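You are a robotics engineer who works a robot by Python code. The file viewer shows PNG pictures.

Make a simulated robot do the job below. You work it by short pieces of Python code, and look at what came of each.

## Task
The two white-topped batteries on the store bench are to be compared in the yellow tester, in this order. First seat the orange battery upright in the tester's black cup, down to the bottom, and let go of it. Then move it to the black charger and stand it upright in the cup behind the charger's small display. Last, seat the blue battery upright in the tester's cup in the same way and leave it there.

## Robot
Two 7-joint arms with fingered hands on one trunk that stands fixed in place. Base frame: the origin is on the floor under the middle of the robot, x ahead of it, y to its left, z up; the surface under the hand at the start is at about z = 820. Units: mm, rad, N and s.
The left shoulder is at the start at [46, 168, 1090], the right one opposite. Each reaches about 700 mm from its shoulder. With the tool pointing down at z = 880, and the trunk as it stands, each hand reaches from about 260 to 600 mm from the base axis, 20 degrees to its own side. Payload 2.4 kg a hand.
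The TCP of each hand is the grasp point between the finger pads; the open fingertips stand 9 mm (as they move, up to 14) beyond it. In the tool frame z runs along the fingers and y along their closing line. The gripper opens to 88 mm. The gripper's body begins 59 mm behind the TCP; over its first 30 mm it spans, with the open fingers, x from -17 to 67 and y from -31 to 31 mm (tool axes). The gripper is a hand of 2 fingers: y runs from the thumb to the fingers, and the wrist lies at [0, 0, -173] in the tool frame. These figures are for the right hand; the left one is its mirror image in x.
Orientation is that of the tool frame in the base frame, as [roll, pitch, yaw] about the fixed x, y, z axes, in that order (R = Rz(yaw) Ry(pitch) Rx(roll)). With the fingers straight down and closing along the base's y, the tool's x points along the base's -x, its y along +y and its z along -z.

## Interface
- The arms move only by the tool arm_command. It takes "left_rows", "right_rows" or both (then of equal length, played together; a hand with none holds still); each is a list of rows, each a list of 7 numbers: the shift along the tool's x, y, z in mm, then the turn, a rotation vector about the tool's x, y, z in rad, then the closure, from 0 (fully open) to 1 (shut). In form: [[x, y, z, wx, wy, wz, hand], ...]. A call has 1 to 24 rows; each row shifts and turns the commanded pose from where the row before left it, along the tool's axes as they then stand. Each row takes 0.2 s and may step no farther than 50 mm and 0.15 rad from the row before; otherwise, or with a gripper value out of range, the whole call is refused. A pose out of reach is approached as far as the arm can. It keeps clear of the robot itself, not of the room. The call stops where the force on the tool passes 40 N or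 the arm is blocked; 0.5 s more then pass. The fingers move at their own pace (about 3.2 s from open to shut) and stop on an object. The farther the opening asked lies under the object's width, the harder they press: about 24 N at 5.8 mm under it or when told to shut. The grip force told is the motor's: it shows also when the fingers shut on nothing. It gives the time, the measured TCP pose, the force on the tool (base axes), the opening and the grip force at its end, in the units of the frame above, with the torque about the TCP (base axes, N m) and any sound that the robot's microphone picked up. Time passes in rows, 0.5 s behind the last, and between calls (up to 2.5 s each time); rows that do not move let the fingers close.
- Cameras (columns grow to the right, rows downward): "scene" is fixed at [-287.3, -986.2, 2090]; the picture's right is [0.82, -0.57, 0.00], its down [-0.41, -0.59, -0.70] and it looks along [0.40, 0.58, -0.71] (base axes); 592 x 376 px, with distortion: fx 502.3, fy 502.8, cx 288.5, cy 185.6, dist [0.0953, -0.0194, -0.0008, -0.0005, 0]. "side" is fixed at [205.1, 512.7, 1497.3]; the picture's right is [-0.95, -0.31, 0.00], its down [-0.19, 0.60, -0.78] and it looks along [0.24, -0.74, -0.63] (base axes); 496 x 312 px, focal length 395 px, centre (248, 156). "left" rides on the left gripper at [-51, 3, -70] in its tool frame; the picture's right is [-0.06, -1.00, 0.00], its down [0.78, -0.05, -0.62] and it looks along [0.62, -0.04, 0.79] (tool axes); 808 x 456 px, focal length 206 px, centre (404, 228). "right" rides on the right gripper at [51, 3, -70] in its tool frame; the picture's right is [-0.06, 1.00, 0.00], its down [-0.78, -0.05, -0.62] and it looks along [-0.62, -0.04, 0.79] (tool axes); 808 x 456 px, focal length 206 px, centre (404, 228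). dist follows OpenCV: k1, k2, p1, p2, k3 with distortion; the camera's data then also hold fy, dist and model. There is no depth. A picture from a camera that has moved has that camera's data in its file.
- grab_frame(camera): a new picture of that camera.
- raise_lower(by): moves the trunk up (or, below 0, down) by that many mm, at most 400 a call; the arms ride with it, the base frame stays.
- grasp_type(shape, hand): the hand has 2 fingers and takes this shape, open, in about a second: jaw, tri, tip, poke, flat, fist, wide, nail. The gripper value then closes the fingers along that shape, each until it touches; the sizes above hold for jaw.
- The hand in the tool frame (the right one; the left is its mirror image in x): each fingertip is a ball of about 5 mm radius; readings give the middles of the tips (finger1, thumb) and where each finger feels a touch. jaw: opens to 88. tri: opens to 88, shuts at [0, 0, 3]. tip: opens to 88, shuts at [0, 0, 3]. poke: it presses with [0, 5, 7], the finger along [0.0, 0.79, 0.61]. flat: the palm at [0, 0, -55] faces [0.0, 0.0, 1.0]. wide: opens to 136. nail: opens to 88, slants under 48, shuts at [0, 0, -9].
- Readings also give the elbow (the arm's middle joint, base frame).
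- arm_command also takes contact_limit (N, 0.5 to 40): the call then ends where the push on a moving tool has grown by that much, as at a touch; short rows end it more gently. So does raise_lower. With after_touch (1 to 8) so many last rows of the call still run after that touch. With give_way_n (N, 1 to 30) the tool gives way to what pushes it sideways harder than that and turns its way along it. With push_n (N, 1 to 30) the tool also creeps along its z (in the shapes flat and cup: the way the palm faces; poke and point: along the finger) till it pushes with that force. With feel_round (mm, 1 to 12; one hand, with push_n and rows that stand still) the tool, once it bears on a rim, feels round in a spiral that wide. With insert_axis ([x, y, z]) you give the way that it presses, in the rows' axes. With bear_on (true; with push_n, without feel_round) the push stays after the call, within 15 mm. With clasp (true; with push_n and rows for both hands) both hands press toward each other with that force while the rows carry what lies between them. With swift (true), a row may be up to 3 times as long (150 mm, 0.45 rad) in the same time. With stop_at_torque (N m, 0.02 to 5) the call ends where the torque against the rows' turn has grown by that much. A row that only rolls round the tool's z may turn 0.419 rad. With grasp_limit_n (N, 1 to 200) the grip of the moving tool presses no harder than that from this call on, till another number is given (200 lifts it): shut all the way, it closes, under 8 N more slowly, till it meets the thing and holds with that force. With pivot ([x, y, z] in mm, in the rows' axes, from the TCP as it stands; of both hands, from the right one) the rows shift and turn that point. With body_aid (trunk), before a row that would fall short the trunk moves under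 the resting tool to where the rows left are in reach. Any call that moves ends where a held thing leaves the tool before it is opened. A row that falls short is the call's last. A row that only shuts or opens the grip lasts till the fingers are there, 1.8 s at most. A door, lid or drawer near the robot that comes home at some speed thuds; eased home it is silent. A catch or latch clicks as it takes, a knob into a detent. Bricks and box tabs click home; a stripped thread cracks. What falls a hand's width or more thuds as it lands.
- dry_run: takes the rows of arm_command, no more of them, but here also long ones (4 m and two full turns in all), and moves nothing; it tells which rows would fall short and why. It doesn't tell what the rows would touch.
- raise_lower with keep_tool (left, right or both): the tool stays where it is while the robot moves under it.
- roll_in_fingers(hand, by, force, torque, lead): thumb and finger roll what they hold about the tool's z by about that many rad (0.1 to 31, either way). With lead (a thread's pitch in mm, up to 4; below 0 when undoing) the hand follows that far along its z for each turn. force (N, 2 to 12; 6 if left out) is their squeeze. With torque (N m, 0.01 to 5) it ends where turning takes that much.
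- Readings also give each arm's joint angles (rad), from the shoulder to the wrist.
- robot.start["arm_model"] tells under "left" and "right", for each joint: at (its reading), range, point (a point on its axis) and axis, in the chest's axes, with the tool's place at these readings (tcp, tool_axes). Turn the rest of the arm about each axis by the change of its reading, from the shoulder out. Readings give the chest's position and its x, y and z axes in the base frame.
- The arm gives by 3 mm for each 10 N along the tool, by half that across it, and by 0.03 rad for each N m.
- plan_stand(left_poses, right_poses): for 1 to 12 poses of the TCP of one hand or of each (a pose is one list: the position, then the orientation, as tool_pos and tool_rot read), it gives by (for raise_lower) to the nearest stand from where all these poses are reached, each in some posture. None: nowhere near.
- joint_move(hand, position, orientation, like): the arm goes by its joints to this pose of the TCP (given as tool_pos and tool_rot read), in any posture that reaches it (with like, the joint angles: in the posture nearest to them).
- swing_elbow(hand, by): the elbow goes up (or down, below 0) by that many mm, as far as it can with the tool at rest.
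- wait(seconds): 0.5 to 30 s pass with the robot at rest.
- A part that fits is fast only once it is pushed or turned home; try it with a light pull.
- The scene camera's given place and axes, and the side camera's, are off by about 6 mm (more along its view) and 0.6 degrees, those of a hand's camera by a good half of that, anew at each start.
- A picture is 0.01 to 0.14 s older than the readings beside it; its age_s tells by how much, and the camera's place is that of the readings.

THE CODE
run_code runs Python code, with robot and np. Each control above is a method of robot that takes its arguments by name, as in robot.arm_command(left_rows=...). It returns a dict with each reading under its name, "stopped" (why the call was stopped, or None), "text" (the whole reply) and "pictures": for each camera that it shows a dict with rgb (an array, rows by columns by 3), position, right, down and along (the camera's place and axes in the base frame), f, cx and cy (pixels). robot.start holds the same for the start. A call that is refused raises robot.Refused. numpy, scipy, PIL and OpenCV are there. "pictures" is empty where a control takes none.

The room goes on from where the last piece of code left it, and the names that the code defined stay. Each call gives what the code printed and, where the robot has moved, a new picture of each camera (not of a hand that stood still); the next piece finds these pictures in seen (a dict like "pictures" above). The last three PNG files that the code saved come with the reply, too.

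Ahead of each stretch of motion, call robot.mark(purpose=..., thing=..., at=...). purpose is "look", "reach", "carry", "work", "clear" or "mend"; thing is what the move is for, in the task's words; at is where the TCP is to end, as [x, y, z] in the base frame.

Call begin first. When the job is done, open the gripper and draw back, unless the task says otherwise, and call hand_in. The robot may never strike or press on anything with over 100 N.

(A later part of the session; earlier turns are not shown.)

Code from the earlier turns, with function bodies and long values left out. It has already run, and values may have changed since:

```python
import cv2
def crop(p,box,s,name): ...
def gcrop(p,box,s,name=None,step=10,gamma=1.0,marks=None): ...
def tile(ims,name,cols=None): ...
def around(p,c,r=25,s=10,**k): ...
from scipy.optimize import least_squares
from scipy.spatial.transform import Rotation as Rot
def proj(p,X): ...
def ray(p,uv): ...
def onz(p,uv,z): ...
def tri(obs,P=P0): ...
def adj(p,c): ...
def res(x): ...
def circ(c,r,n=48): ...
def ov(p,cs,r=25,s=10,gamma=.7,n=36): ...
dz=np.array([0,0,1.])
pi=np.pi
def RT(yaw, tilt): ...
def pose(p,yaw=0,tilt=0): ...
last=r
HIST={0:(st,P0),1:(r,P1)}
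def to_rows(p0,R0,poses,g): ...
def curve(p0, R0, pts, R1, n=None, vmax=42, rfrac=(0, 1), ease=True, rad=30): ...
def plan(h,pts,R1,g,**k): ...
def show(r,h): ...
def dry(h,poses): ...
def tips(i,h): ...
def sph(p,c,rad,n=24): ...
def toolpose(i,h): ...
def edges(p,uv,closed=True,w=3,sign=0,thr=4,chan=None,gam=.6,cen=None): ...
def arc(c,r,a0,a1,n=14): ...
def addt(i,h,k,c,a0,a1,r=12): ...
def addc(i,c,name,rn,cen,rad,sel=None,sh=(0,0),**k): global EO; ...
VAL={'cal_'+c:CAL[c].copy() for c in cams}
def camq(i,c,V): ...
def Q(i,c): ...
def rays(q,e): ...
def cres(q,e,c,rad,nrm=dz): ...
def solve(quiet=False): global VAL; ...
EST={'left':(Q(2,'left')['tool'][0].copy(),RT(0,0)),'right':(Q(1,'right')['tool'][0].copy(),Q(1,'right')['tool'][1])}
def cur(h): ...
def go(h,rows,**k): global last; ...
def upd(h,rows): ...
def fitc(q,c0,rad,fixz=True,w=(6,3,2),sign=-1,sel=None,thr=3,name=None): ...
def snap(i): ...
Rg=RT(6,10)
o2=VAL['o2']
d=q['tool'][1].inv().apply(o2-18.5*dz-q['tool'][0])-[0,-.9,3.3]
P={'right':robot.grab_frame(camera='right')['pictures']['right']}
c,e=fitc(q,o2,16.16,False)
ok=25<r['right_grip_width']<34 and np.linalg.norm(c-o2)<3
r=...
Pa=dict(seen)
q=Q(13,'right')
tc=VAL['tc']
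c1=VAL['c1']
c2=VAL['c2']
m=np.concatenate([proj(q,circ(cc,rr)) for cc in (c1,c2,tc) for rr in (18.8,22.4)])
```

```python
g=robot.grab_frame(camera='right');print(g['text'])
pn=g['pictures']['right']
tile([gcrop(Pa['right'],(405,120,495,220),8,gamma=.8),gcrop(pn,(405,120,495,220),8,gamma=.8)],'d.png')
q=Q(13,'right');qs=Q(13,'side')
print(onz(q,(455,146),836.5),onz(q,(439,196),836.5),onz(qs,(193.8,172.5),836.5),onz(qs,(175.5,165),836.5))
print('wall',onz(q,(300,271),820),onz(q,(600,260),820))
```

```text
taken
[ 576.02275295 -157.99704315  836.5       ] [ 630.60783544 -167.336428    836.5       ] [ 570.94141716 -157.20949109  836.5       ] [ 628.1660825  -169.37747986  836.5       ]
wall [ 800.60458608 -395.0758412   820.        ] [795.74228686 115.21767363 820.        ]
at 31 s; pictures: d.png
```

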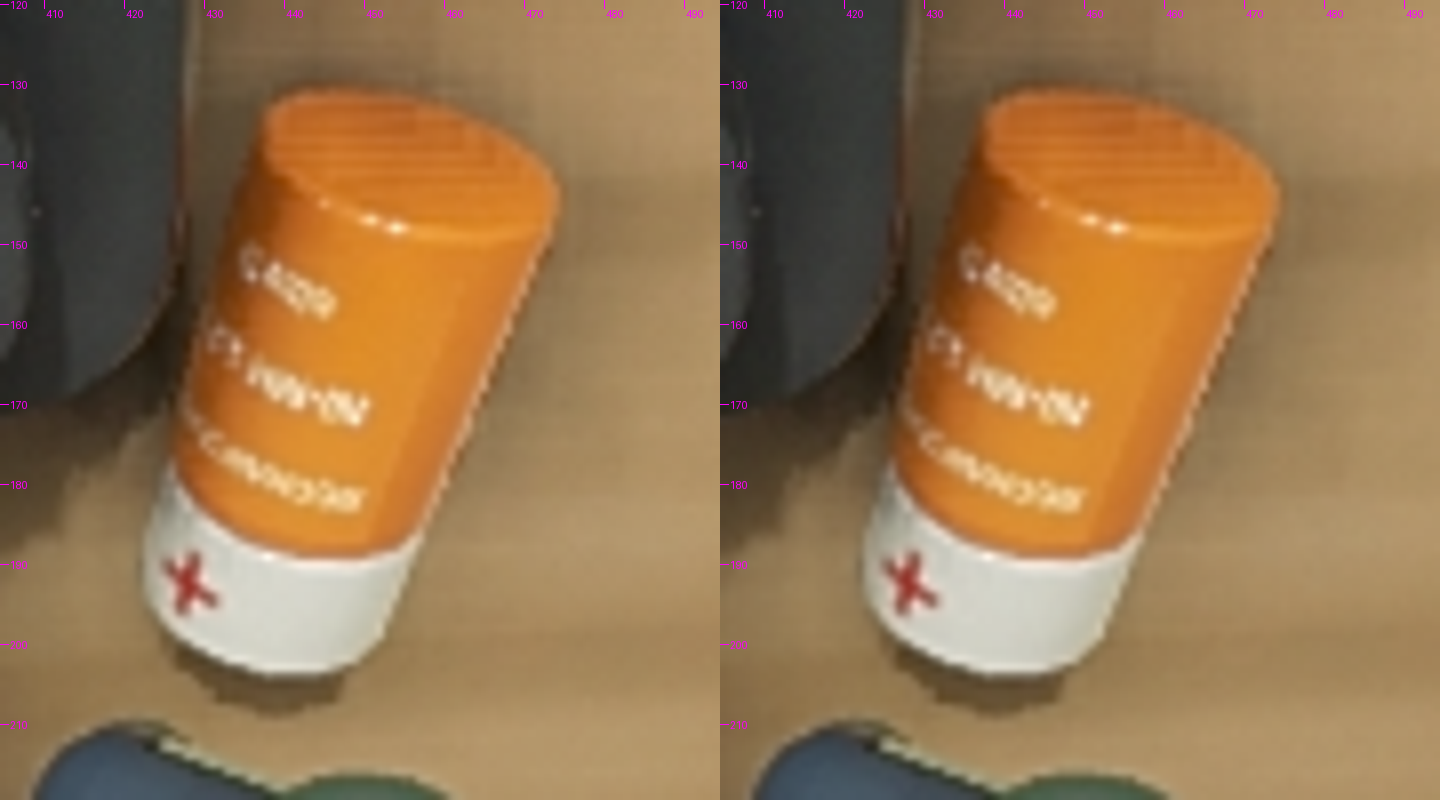

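```python
addc(13,'right','c1','ri',c1,18.8,sign=1,gam=1.,w=1.5,thr=2,sh=(-1.7,-.5));addc(13,'right','c2','ri',c2,18.8,sign=1,gam=1.,w=2,thr=2,sh=(-1.7,-.5))
solve()
q=Q(13,'right');qs=Q(13,'side')
def ring(c,a,r,n=40):
    a=np.array(a,float)/np.linalg.norm(a);u=np.cross(a,[0.01,1,0.02]) if abs(a[1])<.9 else np.cross(a,dz);u/=np.linalg.norm(u);v=np.cross(a,u)
    t=np.linspace(0,2*pi,n,endpoint=False);return c+r*(np.outer(np.cos(t),u)+np.outer(np.sin(t),v))
PROF=[(0,15.7),(1,16.5),(42,16.6),(57.5,16.5),(58.7,15.7)]
def sil(q,b,a):
    m=np.concatenate([proj(q,ring(b+a*h,a,r)) for h,r in PROF]).astype(np.float32)
    return cv2.convexHull(m)[:,0,:]
def resamp(h,n=70):
    h=np.r_[h,h[:1]].astype(float);s=np.r_[0,np.cumsum(np.linalg.norm(np.diff(h,axis=0),axis=1))];t=np.linspace(0,s[-1],n,endpoint=False)
    return np.stack([np.interp(t,s,h[:,0]),np.interp(t,s,h[:,1])],1)
def sdist(h,e): return np.array([cv2.pointPolygonTest(h,(float(x),float(y)),True) for x,y in e])
def fitsil(q,fn,x0,steps,w=(5,2.5,1.5),sel=None):
    x=np.array(x0,float);steps=np.array(steps,float)
    for ww in w:
        e=edges(q,resamp(sil(q,*fn(x))),w=ww,gam=1.,thr=3)
        if sel is not None:e=e[sel(e)]
        f=lambda x:sdist(sil(q,*fn(x)),e)
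        J=lambda x:np.stack([(f(x+d)-f(x-d))/(2*d.sum()) for d in np.diag(steps)],1)
        s=least_squares(f,x,J,loss='cauchy',f_scale=.7,x_scale=steps);x=s.x
    print('sil',x.round(2),len(e),np.median(abs(s.fun)).round(2));return x,e
lying=lambda x:(np.array([x[0],x[1],836.4]),np.array([np.cos(np.radians(x[2])),np.sin(np.radians(x[2])),0]))
x,e=fitsil(q,lying,[570,-157,-10],[.1,.1,.2]);B,A=lying(x);print('base',B,'top',B+58.7*A)
x4,_=fitsil(q,lambda x:(np.array([x[0],x[1],x[3]]),lying(x)[1]),list(x)+[836.4],[.1,.1,.2,.1],w=(1.5,))
tile([gcrop(q,(405,120,495,220),7,marks=resamp(sil(q,B,A))),gcrop(qs,(160,145,215,195),12,marks=resamp(sil(qs,B,A)))],'a.png')
print('charger outline',[onz(q,u,848).round(0)[:2].tolist() for u in [(428,100),(427,140),(426,156),(421,164),(412,169),(398,172),(350,175)]])
print('cable',[onz(q,u,823).round(0)[:2].tolist() for u in [(351,180),(358,190),(375,202),(388,212)]])
def ontool(q,uv,xp):
    t,R=q['tool'];o_=R.inv().apply(q['position']-t);d=R.inv().apply(ray(q,uv));return (o_+d*(xp-o_[0])/d[0]).round(1)
q11=Q(11,'right')
print('64mm',[ontool(q11,u,xx) for u,xx in [((307,237),6.5),((272,287),8),((521,226),6),((551,274),7.5)]])
print('28mm',[ontool(q11,u,xx) for u,xx in [((342,234),6.5),((293,277),8),((482,222.5),6),((515,264),7.5)]])
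EST['right']=(q['tool'][0].copy(),Rot.from_euler('xyz',last['right_tool_rot']))
for tilt in (10,14,17,20,23,26):
    R=RT(x[2],tilt);G=B+A*46-R.apply([0,-1.3,3.2])
    print(tilt,G.round(1));dry('right',[(G+[0,0,45],R),(G,R),(G+[6,0,0],R)])
```

```text
circ 0 left or rb -0.48 0.25
circ 1 left or rb -0.27 0.48
cost 61.50997029828885
cal_scene [ 0.0029 -0.0026  0.0011] [-1.03  0.06 -4.08]
cal_side [-0.0016 -0.0042 -0.0001] [0.26 0.76 0.42]
cal_right [-0.0011 -0.003   0.0004] [-2.14 -2.87 -1.2 ]
cal_left [-0.003   0.0003 -0.0016] [0.67 0.45 0.32]
or [413.39 112.96 878.35] [0.4 0.4 0.6]
bl [ 305.8  -329.35  878.41] [0.6 0.6 0.7]
tc [5.0488e+02 1.0000e-01 8.6386e+02] [0.4 0.4 0.6]
post [5.3414e+02 4.9000e-01 9.0952e+02] [0.5 0.5 0.6]
c1 [ 559.92 -220.17  869.16] [0.5 0.4 0.6]
c2 [ 559.96 -280.    869.25] [0.6 0.5 0.6]
rb [16.16] [0.1]
ri [18.83] [0.1]
ro [22.] [1.]
rt0 [4.96] [0.1]
rt1 [5.36] [0.1]
v0left [-0.4 -0.3 -0.1] [ 355.1   46.2 1154.2]
v0right [ 0.2 -0.1  0.1] [ 406.5 -280.2 1085.7]
v1left [ 0.6 -0.6  0.4] [ 353.9   46.3 1055. ]
v1right [-0.3  0.1  0.6] [ 405.7 -280.1  986.4]
v2left [ 0.   0.3 -0.5] [415.5 115.  905.7]
o2 [504.91   0.98 903.34] [0.5 0.4 0.6]
v9left [-0.  0.  0.] [ 459.4  218.1 1001.6]
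v10right [-0.4 -0.  -0.2] [495.5   1.7 924.2]
v13right [ 0.3  0.7 -0.3] [ 554.3 -199.   947.8]
sil [ 570.22 -157.72  -10.87] 64 0.19
base [ 570.21972628 -157.72120133  836.4       ] top [ 627.86709397 -168.78786293  836.4       ]
sil [ 570.59 -157.51  -10.92  835.72] 64 0.17
charger outline [[536.0, -183.0], [564.0, -183.0], [578.0, -183.0], [585.0, -187.0], [589.0, -195.0], [592.0, -207.0], [593.0, -251.0]]
cable [[615.0, -259.0], [628.0, -255.0], [647.0, -238.0], [664.0, -225.0]]
64mm [array([  6.5, -37.8, -11.6]), array([  8. , -38.6, -34.5]), array([  6. ,  40.2, -10.6]), array([  7.5,  37.8, -33.3])]
28mm [array([  6.5, -24.9, -10.9]), array([  8. , -34. , -31.3]), array([ 6. , 27.3, -7.4]), array([  7.5,  29.9, -29.3])]
10 [ 615.1 -165.   839.6]
right hand would fall short: row 1, 3 (row 1: the arm is stretched; short by 5.0 mm and 0.017 rad; the last pose is in reach with the trunk moved by -50.0 mm; with body_aid the robot looks for a place from which the rows are in reach)
right fingertips at the last pose, as now bent (base frame): [[622.0, -159.0, 837.0], [620.0, -171.0, 837.0]]
14 [ 614.9 -165.   839.5]
every row is in reach
right fingertips at the last pose, as now bent (base frame): [[622.0, -159.0, 837.0], [620.0, -171.0, 837.0]]
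17 [ 614.7 -164.9  839.5]
every row is in reach
right fingertips at the last pose, as now bent (base frame): [[622.0, -159.0, 837.0], [620.0, -171.0, 837.0]]
20 [ 614.6 -164.9  839.4]
every row is in reach
right fingertips at the last pose, as now bent (base frame): [[622.0, -159.0, 837.0], [620.0, -171.0, 837.0]]
23 [ 614.4 -164.9  839.3]
every row is in reach
right fingertips at the last pose, as now bent (base frame): [[622.0, -159.0, 837.0], [620.0, -171.0, 837.0]]
26 [ 614.3 -164.9  839.3]
every row is in reach
right fingertips at the last pose, as now bent (base frame): [[622.0, -159.0, 837.0], [620.0, -171.0, 837.0]]
at 31 s; pictures: scene, side, a.png
```

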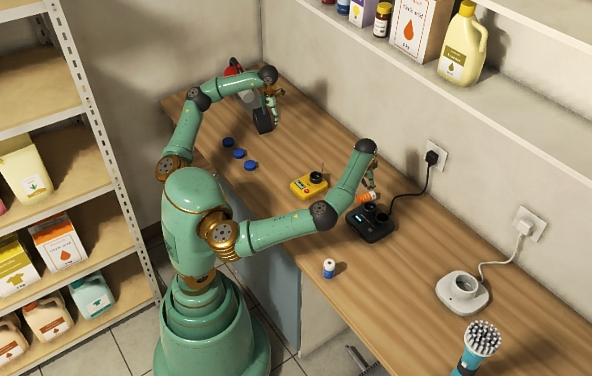

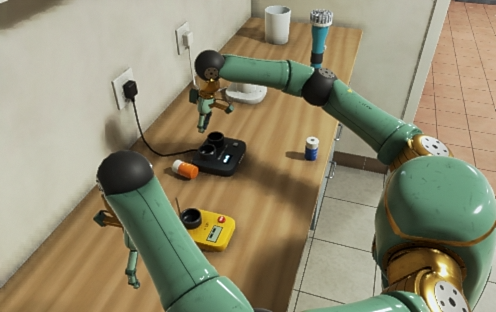

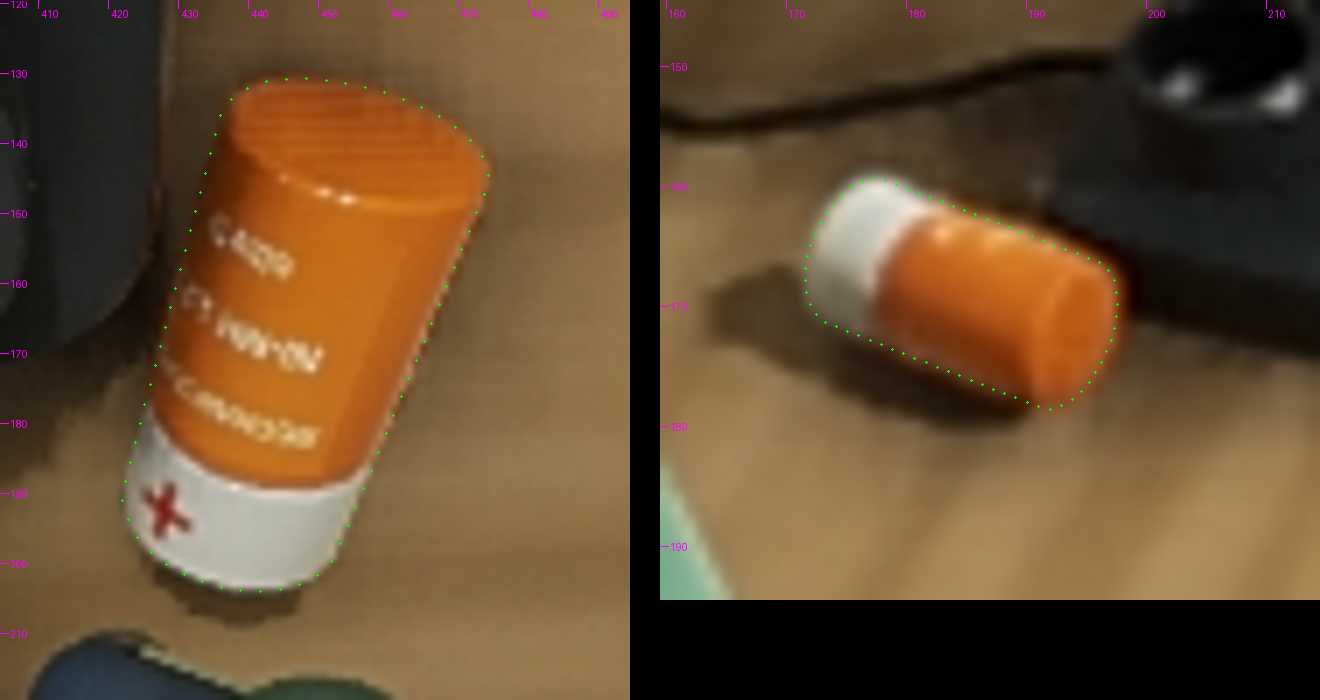

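```python
Rl=RT(-10.9,18);G=B+A*45-Rl.apply([0,-1.3,3.2])
robot.mark(purpose='mend',thing='orange battery',at=[float(v) for v in G])
r=go('right',plan('right',[G+[-4,0,90],G+[0,0,40]],Rl,.35,vmax=22,rad=40))
snap(14);q=Q(14,'right');print(q['tool'][0])
x,e=fitsil(q,lying,x,[.1,.1,.2])
x4,_=fitsil(q,lambda x:(np.array([x[0],x[1],x[3]]),lying(x)[1]),list(x)+[836.4],[.1,.1,.2,.1],w=(1.5,))
gcrop(q,(320,110,500,240),6,'a.png',marks=resamp(sil(q,*lying(x))))
```

```text
t 33.8 stopped None
   right_tool_pos: [613.3, -162.9, 878.1]
   right_tool_rot: [3.139, 0.308, 2.953]
   right_force: [-0.5, -0.1, 0.4]
   right_torque: [0.01, -0.01, -0.01]
   right_grip_width: 56.6
   right_grip_force: 0.0
   right_shape: jaw
   right_fingertips: [[-0.9, 32.7, 4.0], [-0.3, -33.8, 3.2]]
   right_joint angles: [1.873, 0.372, -1.621, 0.838, 1.473, -1.4, -0.909]
   right_elbow: [321.7, -239.1, 1022.8]
   right joints allow a turn about the tool's z of: [3.84, -2.094]
   chest position: [46.6, 0.7, 992.5]
   aimed [ 613.7 -164.7  879.4] meas-aim [-0.4  1.8 -1.3] [-0.0031  0.0062 -0.0016]
[ 613.34149539 -163.00260384  878.49858043]
sil [ 570.7  -157.63  -11.4 ] 67 0.3
sil [ 570.51 -157.58  -11.42  837.02] 66 0.27
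at 34 s; pictures: scene, right, side, a.png
```

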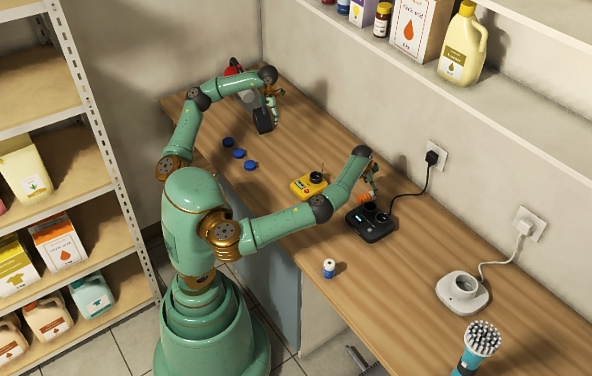

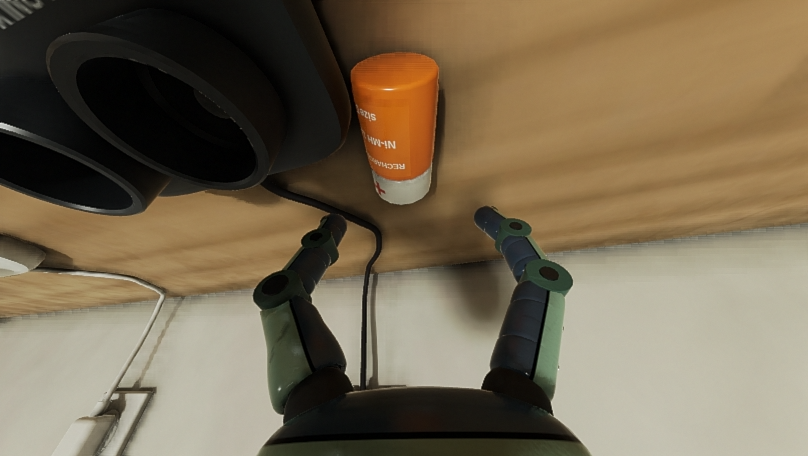

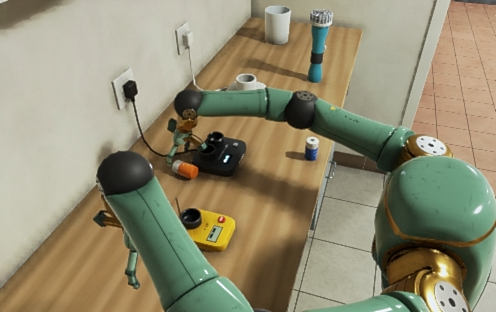

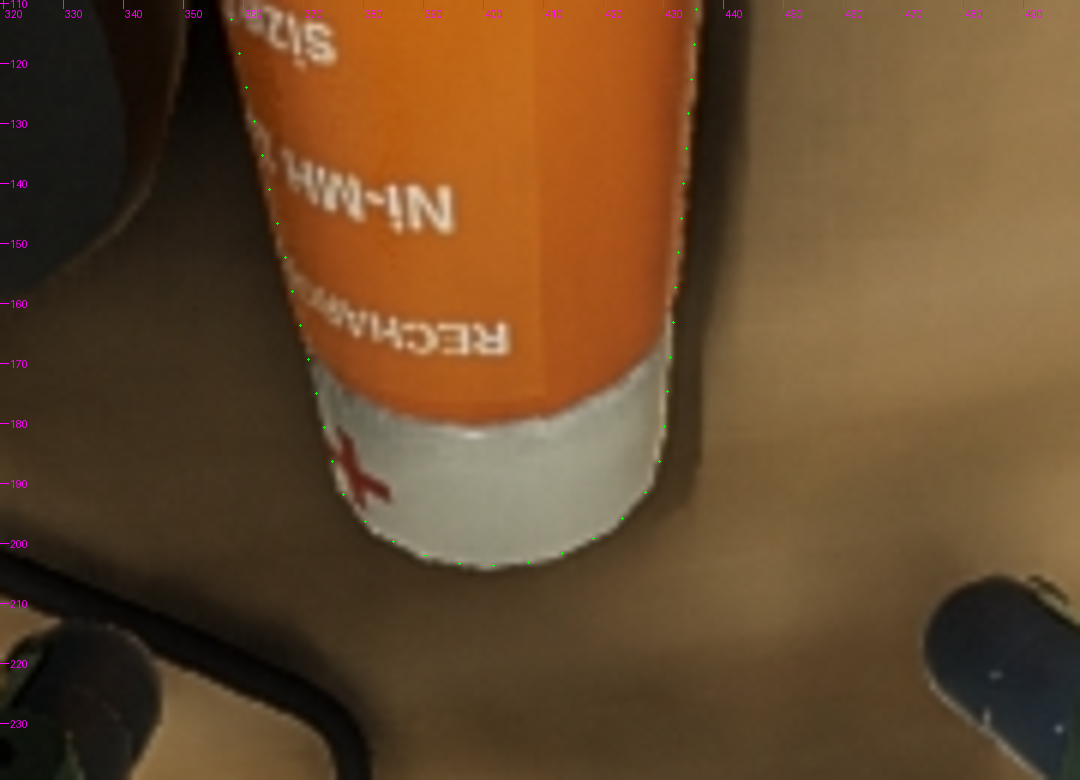

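```python
B,A=lying(x4);B[2]=836.7
G=B+A*45-Rl.apply([0,-1.3,3.2]);print(G)
p0=q['tool'][0].copy();EST['right']=(p0,Rl)
poses=[(np.r_[p0[:2]+(G-p0)[:2]*min(1,k/3),p0[2]+(G-p0)[2]*k/9],Rl) for k in range(1,10)]
r=go('right',to_rows(p0,Rl,poses,.35),contact_limit=3)
snap(15);q=Q(15,'right');print(q['tool'][0])
ly4=lambda x:(np.array([x[0],x[1],x[3]]),lying(x)[1])
x4,e=fitsil(q,ly4,x4,[.1,.1,.2,.1])
B,A=ly4(x4);print('grip point in tool',q['tool'][1].inv().apply(B+45*A-q['tool'][0]))
gcrop(q,(300,60,520,280),4,'a.png',marks=resamp(sil(q,B,A)))
```

```text
[ 613.89386041 -165.02651175  839.74338085]
t 36.0 stopped None
   right_tool_pos: [613.8, -166.4, 842.3]
   right_tool_rot: [3.139, 0.312, 2.955]
   right_force: [0.2, 0.0, 0.0]
   right_torque: [0.04, 0.01, 0.01]
   right_grip_width: 56.6
   right_grip_force: 0.2
   right_shape: jaw
   right_fingertips: [[-0.9, 32.7, 4.0], [-0.3, -33.8, 3.2]]
   right_joint angles: [1.801, 0.391, -1.625, 0.86, 1.44, -1.333, -0.894]
   right_elbow: [322.7, -246.9, 1003.9]
   right joints allow a turn about the tool's z of: [3.84, -2.094]
   chest position: [46.6, 0.7, 992.5]
   aimed [ 613.9 -165.   839.7] meas-aim [-0.1 -1.4  2.6] [-0.0037  0.0022 -0.0035]
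[ 613.88672956 -166.05626067  841.76128215]
sil [ 570.47 -157.08  -11.12  836.12] 69 0.17
grip point in tool [1.09536148 0.40850914 5.57135928]
at 36 s; pictures: scene, right, side, a.png
```

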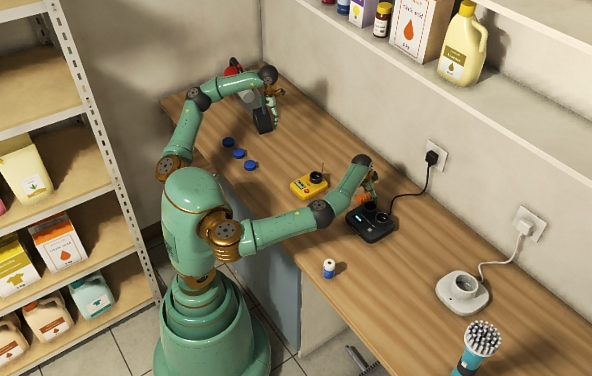

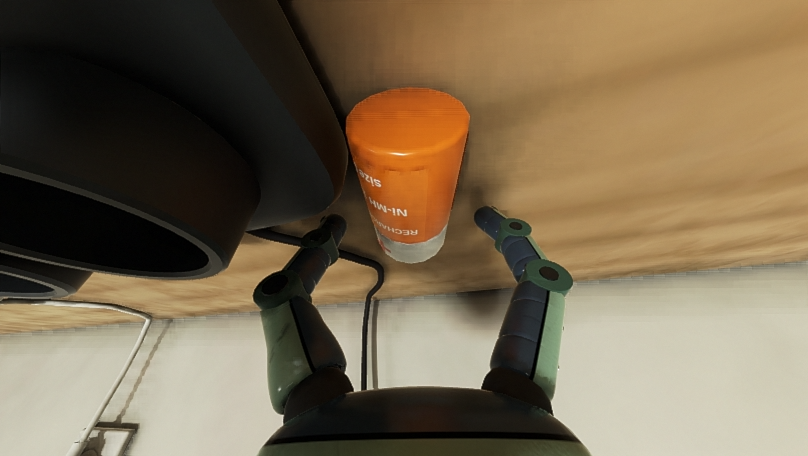

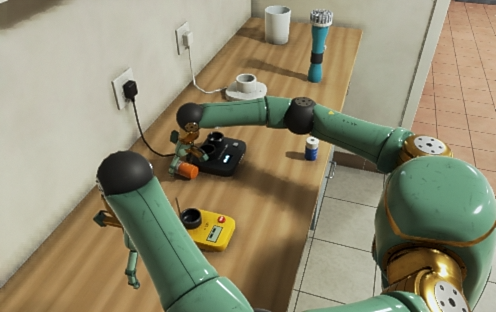

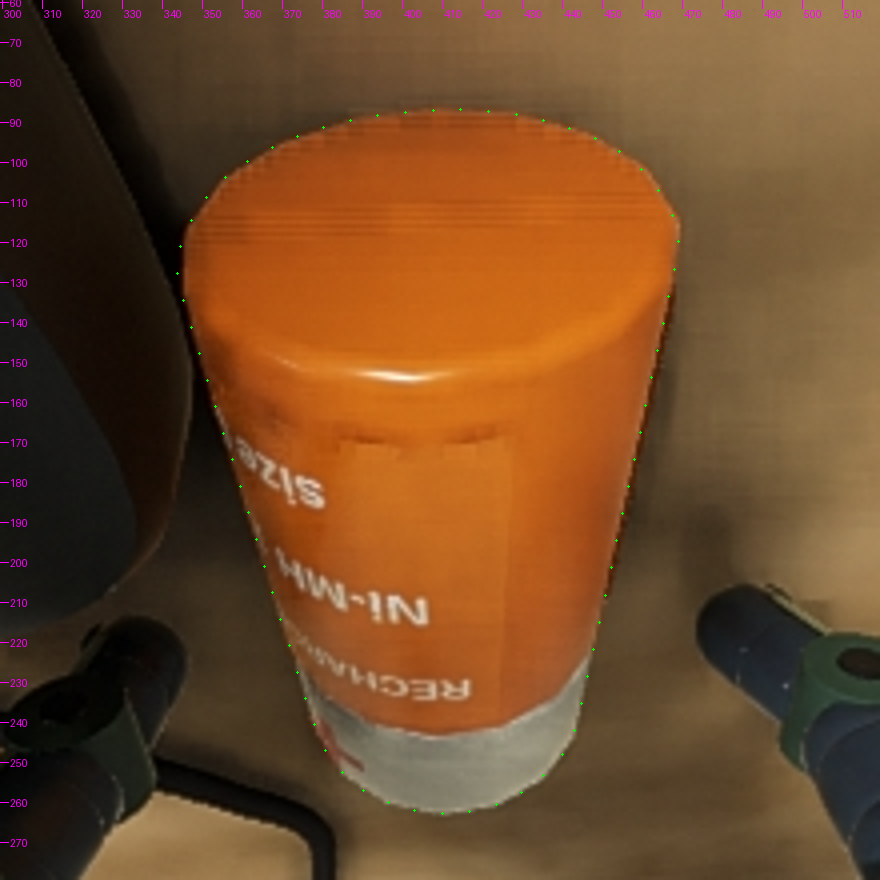

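```python
r=go('right',[[.9,1.9,2.7,0,0,0,.45],[0,0,0,0,0,0,.56],[0,0,0,0,0,0,1]],grasp_limit_n=6)
snap(16);q=Q(16,'right');print(q['tool'][0])
x4,e=fitsil(q,ly4,x4,[.1,.1,.2,.1])
B,A=ly4(x4);print('grip point in tool',q['tool'][1].inv().apply(B+45*A-q['tool'][0]))
gcrop(q,(300,60,520,280),4,'a.png',marks=resamp(sil(q,B,A)),gamma=.7)
```

```text
t 37.9 stopped None
   right_tool_pos: [615.3, -164.1, 838.1]
   right_tool_rot: [3.139, 0.311, 2.955]
   right_force: [0.1, 1.3, 0.7]
   right_mean force: [-0.16, 0.05, 0.12]
   right_torque: [0.0, 0.02, -0.02]
   right_grip_width: 29.0
   right_grip_force: 6.6
   right_shape: jaw
   right_fingertips: [[-0.3, 18.7, 3.4], [0.1, -20.1, 2.7]]
   right_touch: [[0.0, 13.6, 3.3], [-0.3, -17.3, 3.2]]
   right_joint angles: [1.794, 0.382, -1.625, 0.853, 1.436, -1.328, -0.89]
   right_elbow: [325.2, -239.9, 1004.0]
   right joints allow a turn about the tool's z of: [3.84, -2.094]
   chest position: [46.7, 0.7, 992.5]
   aimed [ 614.2 -163.2  836.9] meas-aim [ 1.1 -0.9  1.2] [-0.0037  0.0032 -0.0035]
[ 614.75666671 -164.10669718  838.62120399]
sil [ 570.7  -156.33  -11.28  836.25] 68 0.3
grip point in tool [ 0.4699848  -0.99951165  2.33395918]
at 38 s; pictures: scene, right, side, a.png
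```

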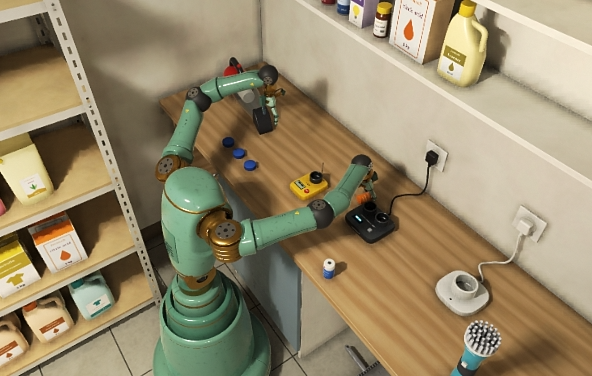

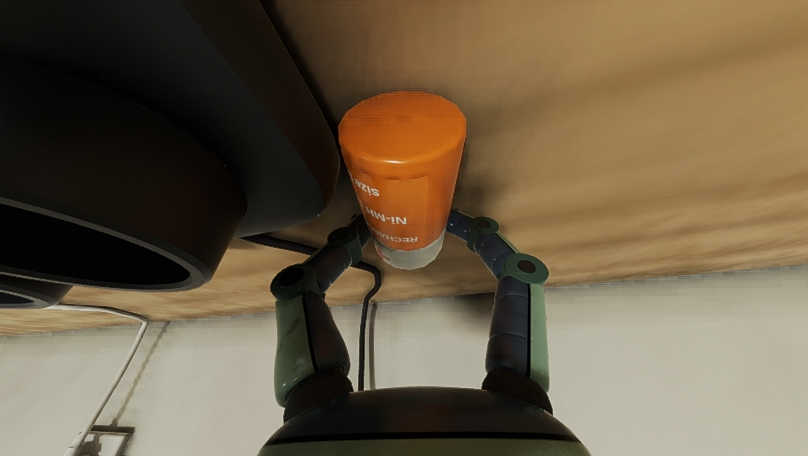

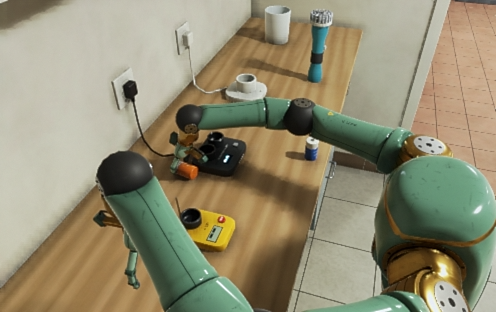

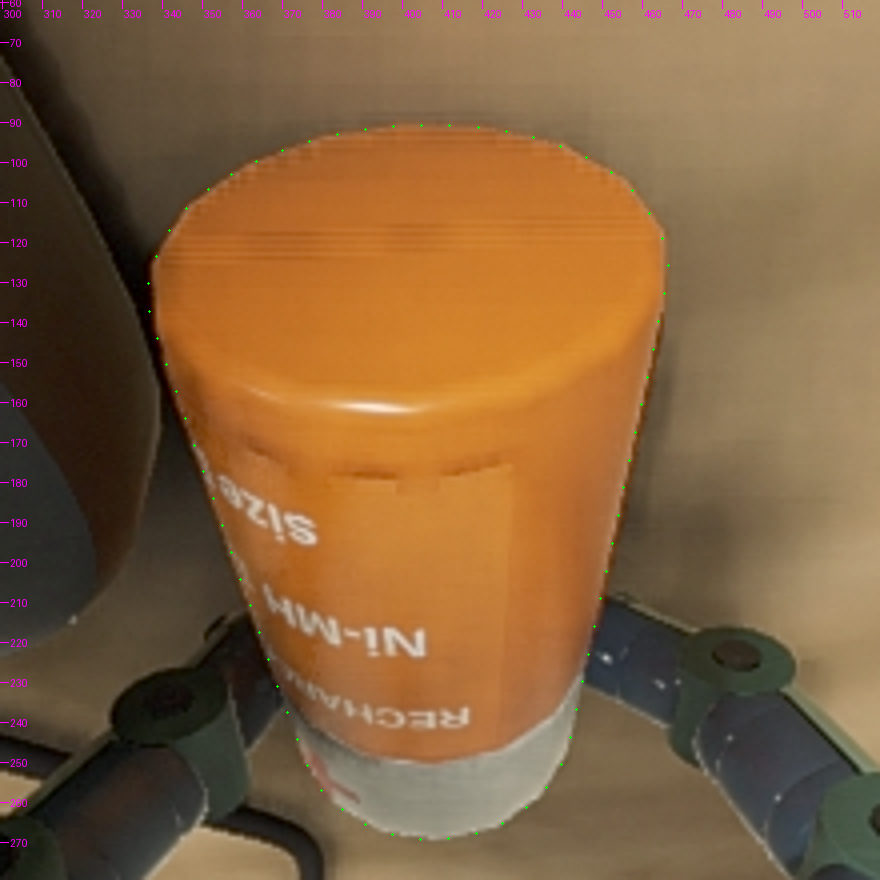

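```python
p0=q['tool'][0].copy();EST['right']=(p0,Rl);Y=Rl.apply([0,1,0]);Ah=A.copy()
robot.mark(purpose='mend',thing='orange battery',at=[590,-135,875])
poses=[(p0+dz*20*t-Ah*10*t*t+Y*10*t,Rl) for t in (.1,.25,.45,.65,.85,1)]
r=go('right',to_rows(p0,Rl,poses,1))
snap(17);q=Q(17,'right');print(q['tool'][0])
```

```text
t 39.4 stopped None
   right_tool_pos: [606.8, -152.0, 859.2]
   right_tool_rot: [3.139, 0.312, 2.955]
   right_force: [1.1, -0.7, -1.1]
   right_torque: [0.02, 0.0, 0.0]
   right_grip_width: 28.8
   right_grip_force: 6.0
   right_shape: jaw
   right_fingertips: [[-0.3, 18.7, 3.4], [0.1, -20.1, 2.7]]
   right_touch: [[0.3, 15.3, 3.0], [-0.2, -17.4, 2.2]]
   right_joint angles: [1.857, 0.393, -1.667, 0.929, 1.478, -1.354, -0.833]
   right_elbow: [322.1, -246.0, 1015.7]
   right joints allow a turn about the tool's z of: [3.84, -2.094]
   chest position: [47.2, 1.4, 991.3]
   aimed [ 606.8 -152.3  858.6] meas-aim [-0.   0.3  0.6] [-0.0037  0.0022 -0.0035]
[ 606.78837045 -152.10922056  858.46439832]
at 39 s; pictures: scene, right, side
```

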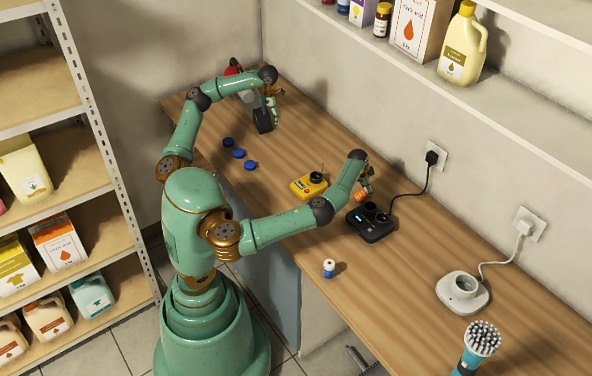

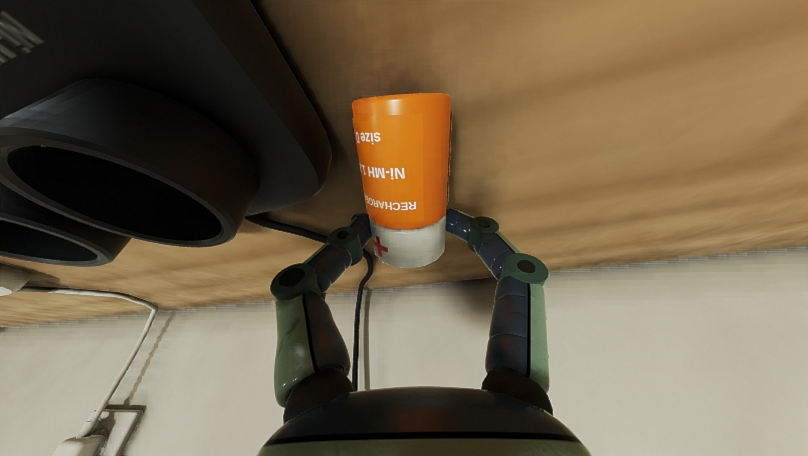

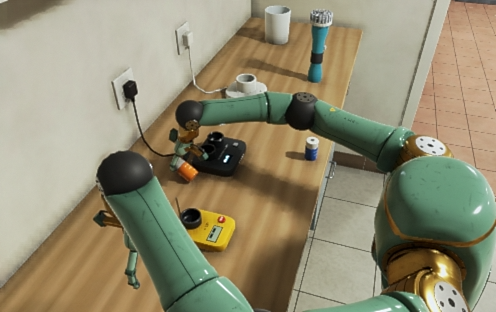

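```python
def inhand(q):
    t,R=q['tool'];Y=R.apply([0,1,0]);F=np.cross(Y,dz);F/=np.linalg.norm(F);U=np.cross(F,Y);gp=t+R.apply([0,0,3.1])
    def fn(x):
        ph=np.radians(x[0]);a=F*np.cos(ph)+U*np.sin(ph);n=F*np.sin(ph)-U*np.cos(ph)
        a=a*np.cos(np.radians(x[4]))+Y*np.sin(np.radians(x[4]))
        return gp+n*x[2]+Y*x[3]-a*x[1],a
    return fn
def held(i,x0,h='right',w=(6,3,1.5)):
    q=Q(i,h);fn=inhand(q)
    x,e=fitsil(q,fn,x0,[.3,.1,.1,.1,.3],w=w);b,a=fn(x)
    print('elev,s,off,y,side',x.round(1),'base',b.round(1),'axis',a.round(3),'lowest',(b[2]-16*np.hypot(a[0],a[1])).round(1))
    ims=[gcrop(q,(320,80,500,300),4,marks=resamp(sil(q,b,a)),gamma=.8)]
    for c_ in ('side','scene'):
        qs=Q(i,c_);ims.append(around(qs,proj(qs,b+30*a),25,12,marks=resamp(sil(qs,b,a),40)))
    tile(ims,'a.png');return x,b,a
xh,B,A=held(17,[28,45,-.8,-1,0])
```

```text
sil [ 2.799e+01  4.610e+01  1.100e-01 -9.600e-01 -1.000e-02] 66 0.22
elev,s,off,y,side [28.  46.1  0.1 -1.  -0. ] base [ 567.6 -145.6  833.8] axis [ 0.867 -0.165  0.469] lowest 819.6
at 39 s; pictures: none, as the robot has not moved
```

```python
p0=EST['right'][0].copy()
poses=[(p0+dz*19*t-Ah*20*t+Y*5*t,Rl) for t in (.12,.3,.5,.7,.88,1)]
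r=go('right',to_rows(p0,Rl,poses,1))
snap(18)
```

```text
t 41.1 stopped None
   right_tool_pos: [586.6, -143.5, 875.8]
   right_tool_rot: [3.14, 0.313, 2.953]
   right_force: [-0.1, 0.5, -2.0]
   right_torque: [0.02, 0.01, -0.01]
   right_grip_width: 28.8
   right_grip_force: 6.3
   right_shape: jaw
   right_fingertips: [[-0.3, 18.7, 3.4], [0.1, -20.1, 2.7]]
   right_touch: [[-0.4, 15.2, 3.5], [0.0, -16.7, 3.2]]
   right_joint angles: [1.901, 0.452, -1.656, 1.098, 1.473, -1.407, -0.726]
   right_elbow: [315.0, -259.8, 1025.9]
   right joints allow a turn about the tool's z of: [3.665, -2.269]
   chest position: [47.2, 1.3, 991.3]
   aimed [ 588.2 -143.5  877.6] meas-aim [-1.6  0.  -1.8] [-0.0021  0.0012 -0.0016]
at 41 s; pictures: scene, right, side
```

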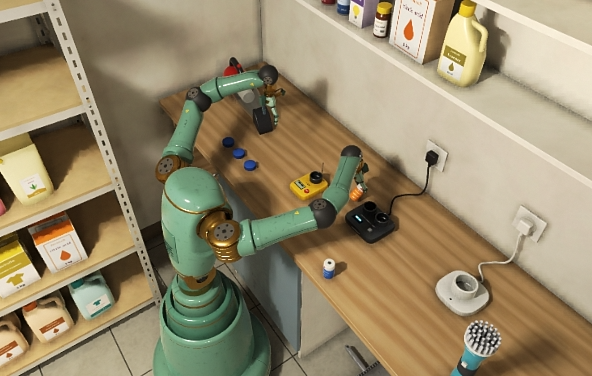

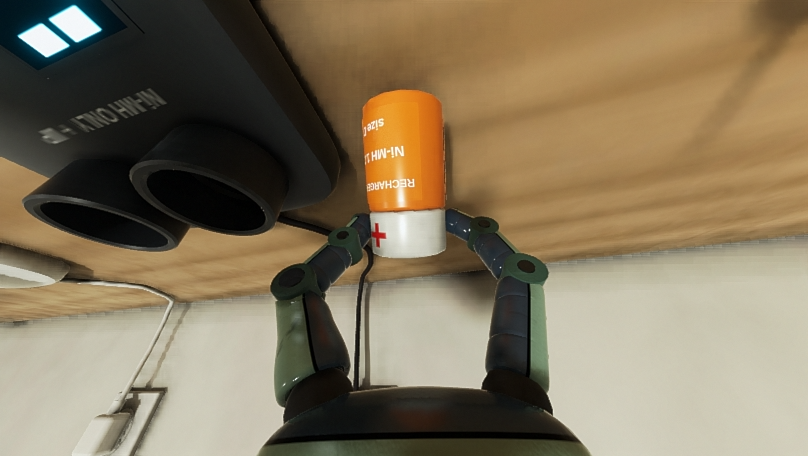

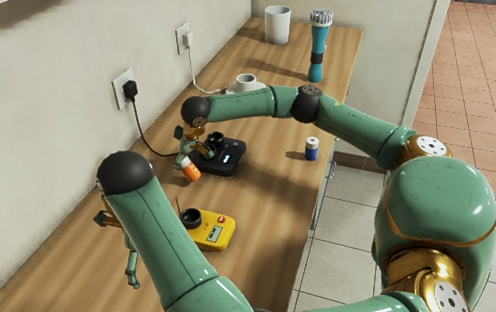

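```python
xh,B,A=held(18,[52,46.5,.5,-1,0])
```

```text
sil [48.56 46.8   1.3  -0.94  0.19] 65 0.24
elev,s,off,y,side [48.6 46.8  1.3 -0.9  0.2] base [ 558.1 -139.2  837.1] axis [ 0.65  -0.122  0.75 ] lowest 826.5
at 41 s; pictures: none, as the robot has not moved
```

```python
q=Q(18,'right');p0=q['tool'][0].copy();EST['right']=(p0,Rl);gp=p0+Rl.apply([0,0,3.1])
n=9;t=np.arange(1,n+1)/n;u=t-0.4*np.sin(2*pi*t)/(2*pi)
poses=[(gp+dz*3*min(1,3*s)-RT(-10.9,18+41*s).apply([0,0,3.1]),RT(-10.9,18+41*s)) for s in u]
Ru=poses[-1][1]
dry('right',poses+[((580,-150,935),Ru),((556,-219,935),Ru),((556,-219,895),Ru)])
r=go('right',to_rows(p0,Rl,poses,1))
snap(19);xh,B,A=held(19,[89.5,46.8,1.3,-1,0])
```

```text
every row is in reach
right fingertips at the last pose, as now bent (base frame): [[563.0, -201.0, 894.0], [556.0, -239.0, 894.0]]
t 43.8 stopped None
   right_tool_pos: [586.7, -143.8, 877.8]
   right_tool_rot: [3.134, 1.028, 2.951]
   right_force: [1.4, 0.5, -1.3]
   right_torque: [0.0, -0.01, -0.05]
   right_grip_width: 28.8
   right_grip_force: 5.7
   right_shape: jaw
   right_fingertips: [[-0.3, 18.7, 3.4], [0.1, -20.1, 2.7]]
   right_touch: [[0.3, 14.6, 3.2], [-0.3, -17.0, 3.0]]
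   right_joint angles: [1.869, 0.67, -1.819, 1.733, 0.586, -1.185, -0.012]
   right_elbow: [289.6, -315.4, 1014.5]
   right joints allow a turn about the tool's z of: [4.538, -3.491]
   chest position: [47.3, -0.0, 993.8]
   aimed [ 585.2 -143.3  877.7] meas-aim [ 1.5 -0.5  0.1] [-0.0073  0.0017  0.0002]
sil [81.23 46.82  0.79 -0.88  0.32] 62 0.39
elev,s,off,y,side [81.2 46.8  0.8 -0.9  0.3] base [ 582.9 -144.1  829.9] axis [ 0.15  -0.027  0.988] lowest 827.5
at 44 s; pictures: scene, right, side
```

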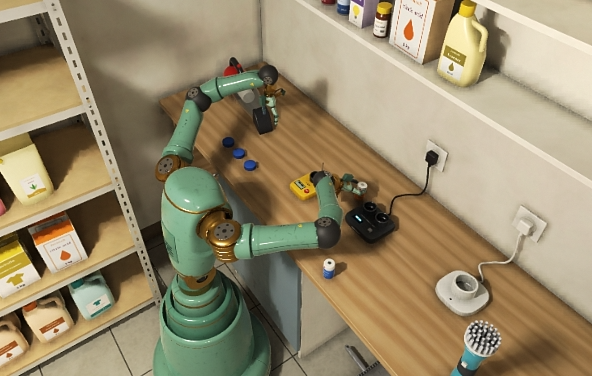

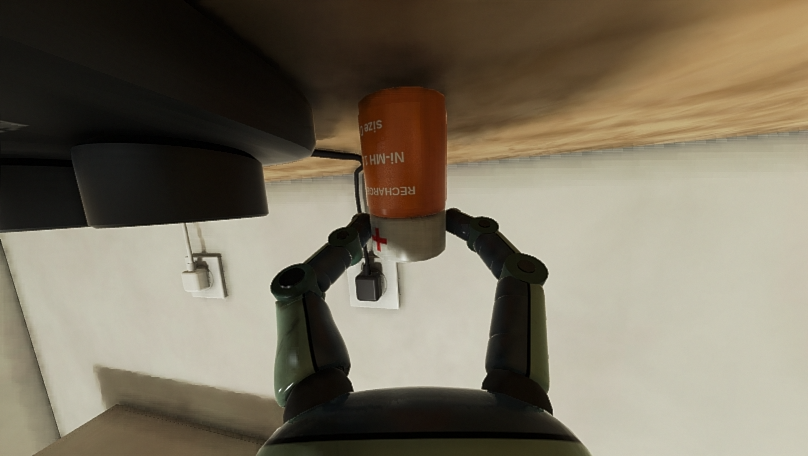

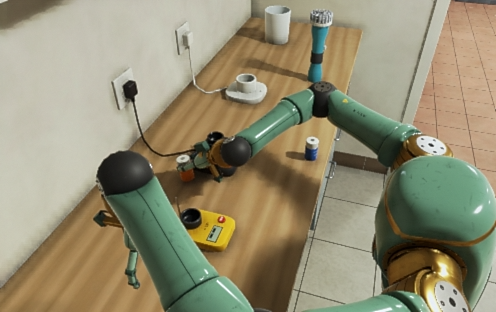

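```python
q=Q(19,'right');p0=q['tool'][0].copy();EST['right']=(p0,Ru);c1=VAL['c1']
print('charger front',onz(Q(1,'right'),(435,200),848),onz(Q(0,'right'),(430,166),848))
Rv=RT(-10.9,67);T=np.r_[c1[:2]+Ah[:2]*1.5,926]-Rv.apply([0,-.9,3.1]);print(T)
robot.mark(purpose='carry',thing='orange battery',at=[float(T[0]),float(T[1]),897])
r=go('right',plan('right',[np.r_[p0[:2],931],np.r_[T[:2],928]],Rv,1,vmax=16,rad=22))
snap(20);xh,B,A=held(20,[87.5,46.8,.8,-1,0])
q=Q(20,'right');print(q['tool'][0])
m=np.concatenate([proj(q,circ(c1,rr)) for rr in (18.8,22.4)]+[resamp(sil(q,B,A))])
gcrop(q,(320,0,490,280),4,'b.png',marks=m,gamma=.5)
```

```text
charger front [ 476.68045063 -250.53096977  848.        ] [ 476.59611515 -246.65305666  848.        ]
[ 558.75800512 -219.04201458  927.2112665 ]
t 47.2 stopped None
   right_tool_pos: [558.5, -216.9, 929.7]
   right_tool_rot: [3.14, 1.164, 2.953]
   right_force: [0.7, -0.2, -1.0]
   right_torque: [0.03, 0.0, 0.0]
   right_grip_width: 28.8
   right_grip_force: 5.6
   right_shape: jaw
   right_fingertips: [[-0.3, 18.7, 3.4], [0.1, -20.1, 2.7]]
   right_touch: [[-0.2, 15.4, 3.3], [0.2, -17.3, 2.8]]
   right_joint angles: [1.967, 0.976, -1.815, 1.962, 0.494, -1.145, -0.073]
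   right_elbow: [230.9, -376.7, 1021.9]
   right joints allow a turn about the tool's z of: [4.887, -3.316]
   chest position: [45.7, -0.7, 992.1]
   aimed [ 558.8 -219.   928. ] meas-aim [-0.3  2.1  1.7] [-0.0031  0.0054 -0.0006]
sil [ 8.689e+01  4.687e+01  8.200e-01 -7.300e-01 -2.000e-02] 68 0.39
elev,s,off,y,side [86.9 46.9  0.8 -0.7 -0. ] base [ 559.  -218.1  881.8] axis [ 0.053 -0.012  0.999] lowest 881.0
[ 557.97212378 -217.20983064  929.91888523]
at 47 s; pictures: scene, right, side, b.png
```

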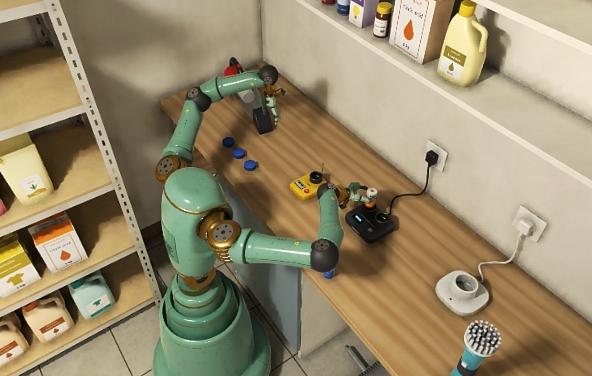

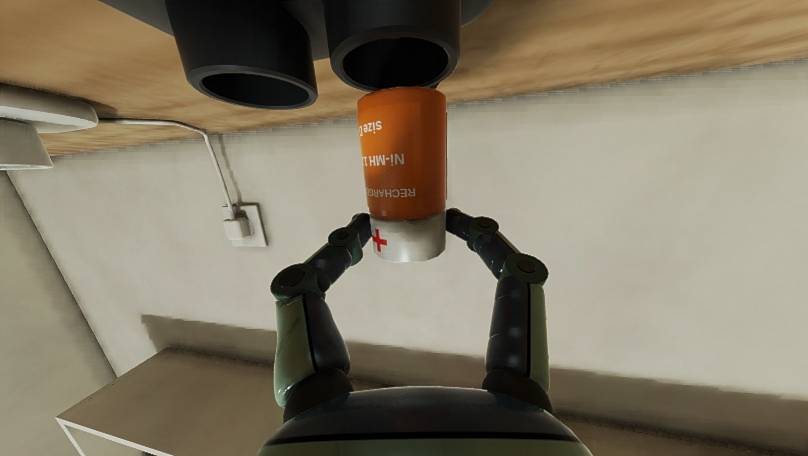

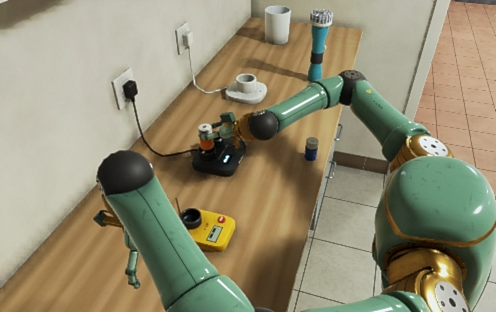

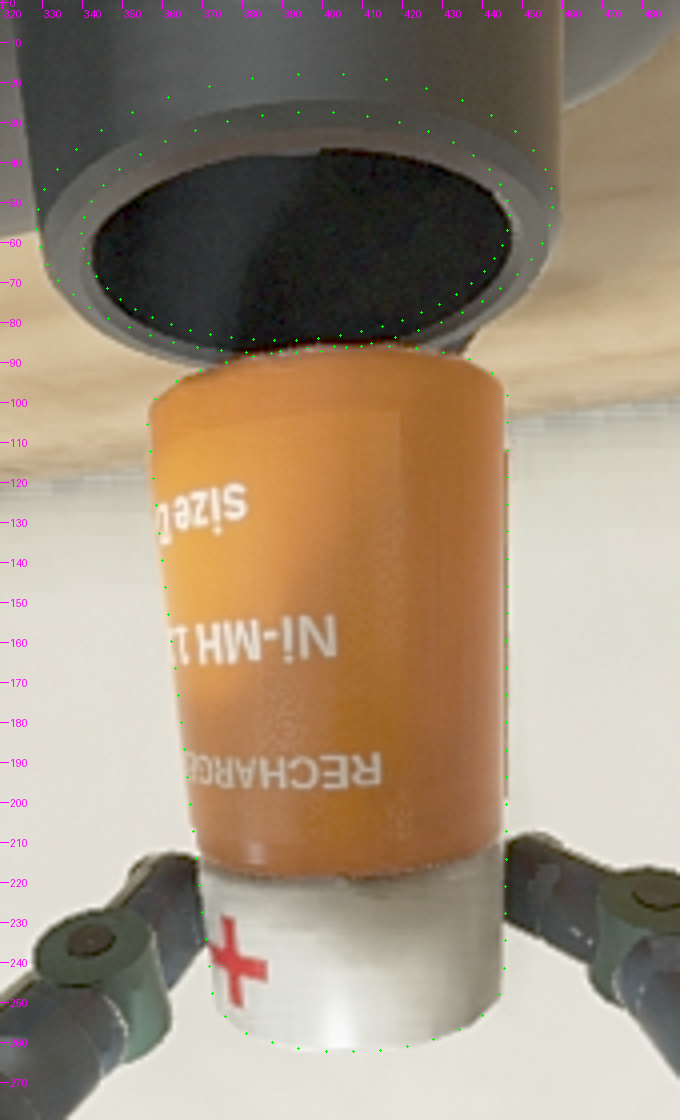

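```python
sel=lambda e:e[:,1]<80
for rr in (18.4,18.6,18.8):
    cc,e=fitc(q,c1+[.7,.3,1.3],rr,False,w=(4,2,1.5),sign=1,sel=sel,thr=1.5);print(rr,'cup-base',(cc-B).round(1))
q14=Q(14,'right')
for i in (13,14):
    qq=Q(i,'right');cc_,e=fitc(qq,c1,18.6,False,w=(5,3,1.5),sign=1,thr=1.2)
    s=least_squares(lambda x:cres(qq,e,x[:3],x[3]),np.r_[cc_,18.6],loss='cauchy');
    print(i,'radius if z=869.3',18.6*(qq['position'][2]-869.3)/(qq['position'][2]-cc_[2]))
```

```text
fit [ 559.43 -219.62  871.18] n 38 med 0.47 rel tool [53.2  -2.18 24.97]
18.4 cup-base [  0.5  -1.6 -10.7]
fit [ 560.38 -219.81  870.78] n 37 med 0.45 rel tool [53.18 -2.19 26.01]
18.6 cup-base [  1.4  -1.8 -11.1]
fit [ 561.33 -220.03  870.37] n 37 med 0.48 rel tool [53.18 -2.23 27.07]
18.8 cup-base [  2.4  -2.  -11.5]
fit [ 558.66 -219.91  871.5 ] n 60 med 0.19 rel tool [  8.83 -20.92  75.88]
13 radius if z=869.3 18.902438989081645
fit [ 560.32 -219.48  870.27] n 60 med 0.11 rel tool [ 42.01 -65.42  -4.92]
14 radius if z=869.3 18.914053662732236
at 47 s; pictures: none, as the robot has not moved
```

```python
p0=q['tool'][0].copy();EST['right']=(p0,Rv)
poses=[(p0+np.array([1.3,-1.5,-9.5])*t,Rv) for t in (.3,.7,1)]
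r=go('right',to_rows(p0,Rv,poses,1),contact_limit=2.5)
snap(21);xh,B,A=held(21,xh);q=Q(21,'right');print(q['tool'][0])
hull=sil(q,B,A)
cc,e=fitc(q,[560.8,-219.9,870.5],18.7,False,w=(5,2,1.5),sign=1,sel=lambda e:sdist(hull,e)<-4,thr=1.5);print((cc-B).round(1))
gcrop(q,(320,20,490,180),6,'b.png',marks=np.concatenate([proj(q,circ(cc,18.7)),proj(q,circ(cc,22.4)),resamp(hull)]),gamma=.5)
```

```text
t 48.3 stopped None
   right_tool_pos: [559.9, -219.8, 918.1]
   right_tool_rot: [-3.139, 1.172, 2.957]
   right_force: [-0.1, -0.8, -1.1]
   right_torque: [0.02, -0.01, -0.03]
   right_grip_width: 28.8
   right_grip_force: 5.8
   right_shape: jaw
   right_fingertips: [[-0.3, 18.7, 3.4], [0.1, -20.1, 2.7]]
   right_touch: [[-0.1, 15.3, 3.4], [0.2, -17.1, 2.5]]
   right_joint angles: [1.939, 0.977, -1.82, 1.953, 0.452, -1.133, -0.054]
   right_elbow: [236.3, -379.2, 1014.4]
   right joints allow a turn about the tool's z of: [4.887, -3.316]
   chest position: [45.7, -0.7, 992.1]
   aimed [ 559.3 -218.7  920.4] meas-aim [ 0.6 -1.1 -2.3] [-0.0026 -0.0026 -0.0022]
sil [ 8.707e+01  4.684e+01  9.300e-01 -6.800e-01  4.000e-02] 68 0.33
elev,s,off,y,side [87.1 46.8  0.9 -0.7  0. ] base [ 562. -221.  871.] axis [ 0.051 -0.007  0.999] lowest 870.1
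[ 560.79433565 -219.97203885  918.98342537]
fit [ 556.86 -219.79  871.78] n 32 med 0.16 rel tool [45.03 -0.46 14.71]
[-5.2  1.2  0.8]
at 48 s; pictures: scene, right, side, b.png
```

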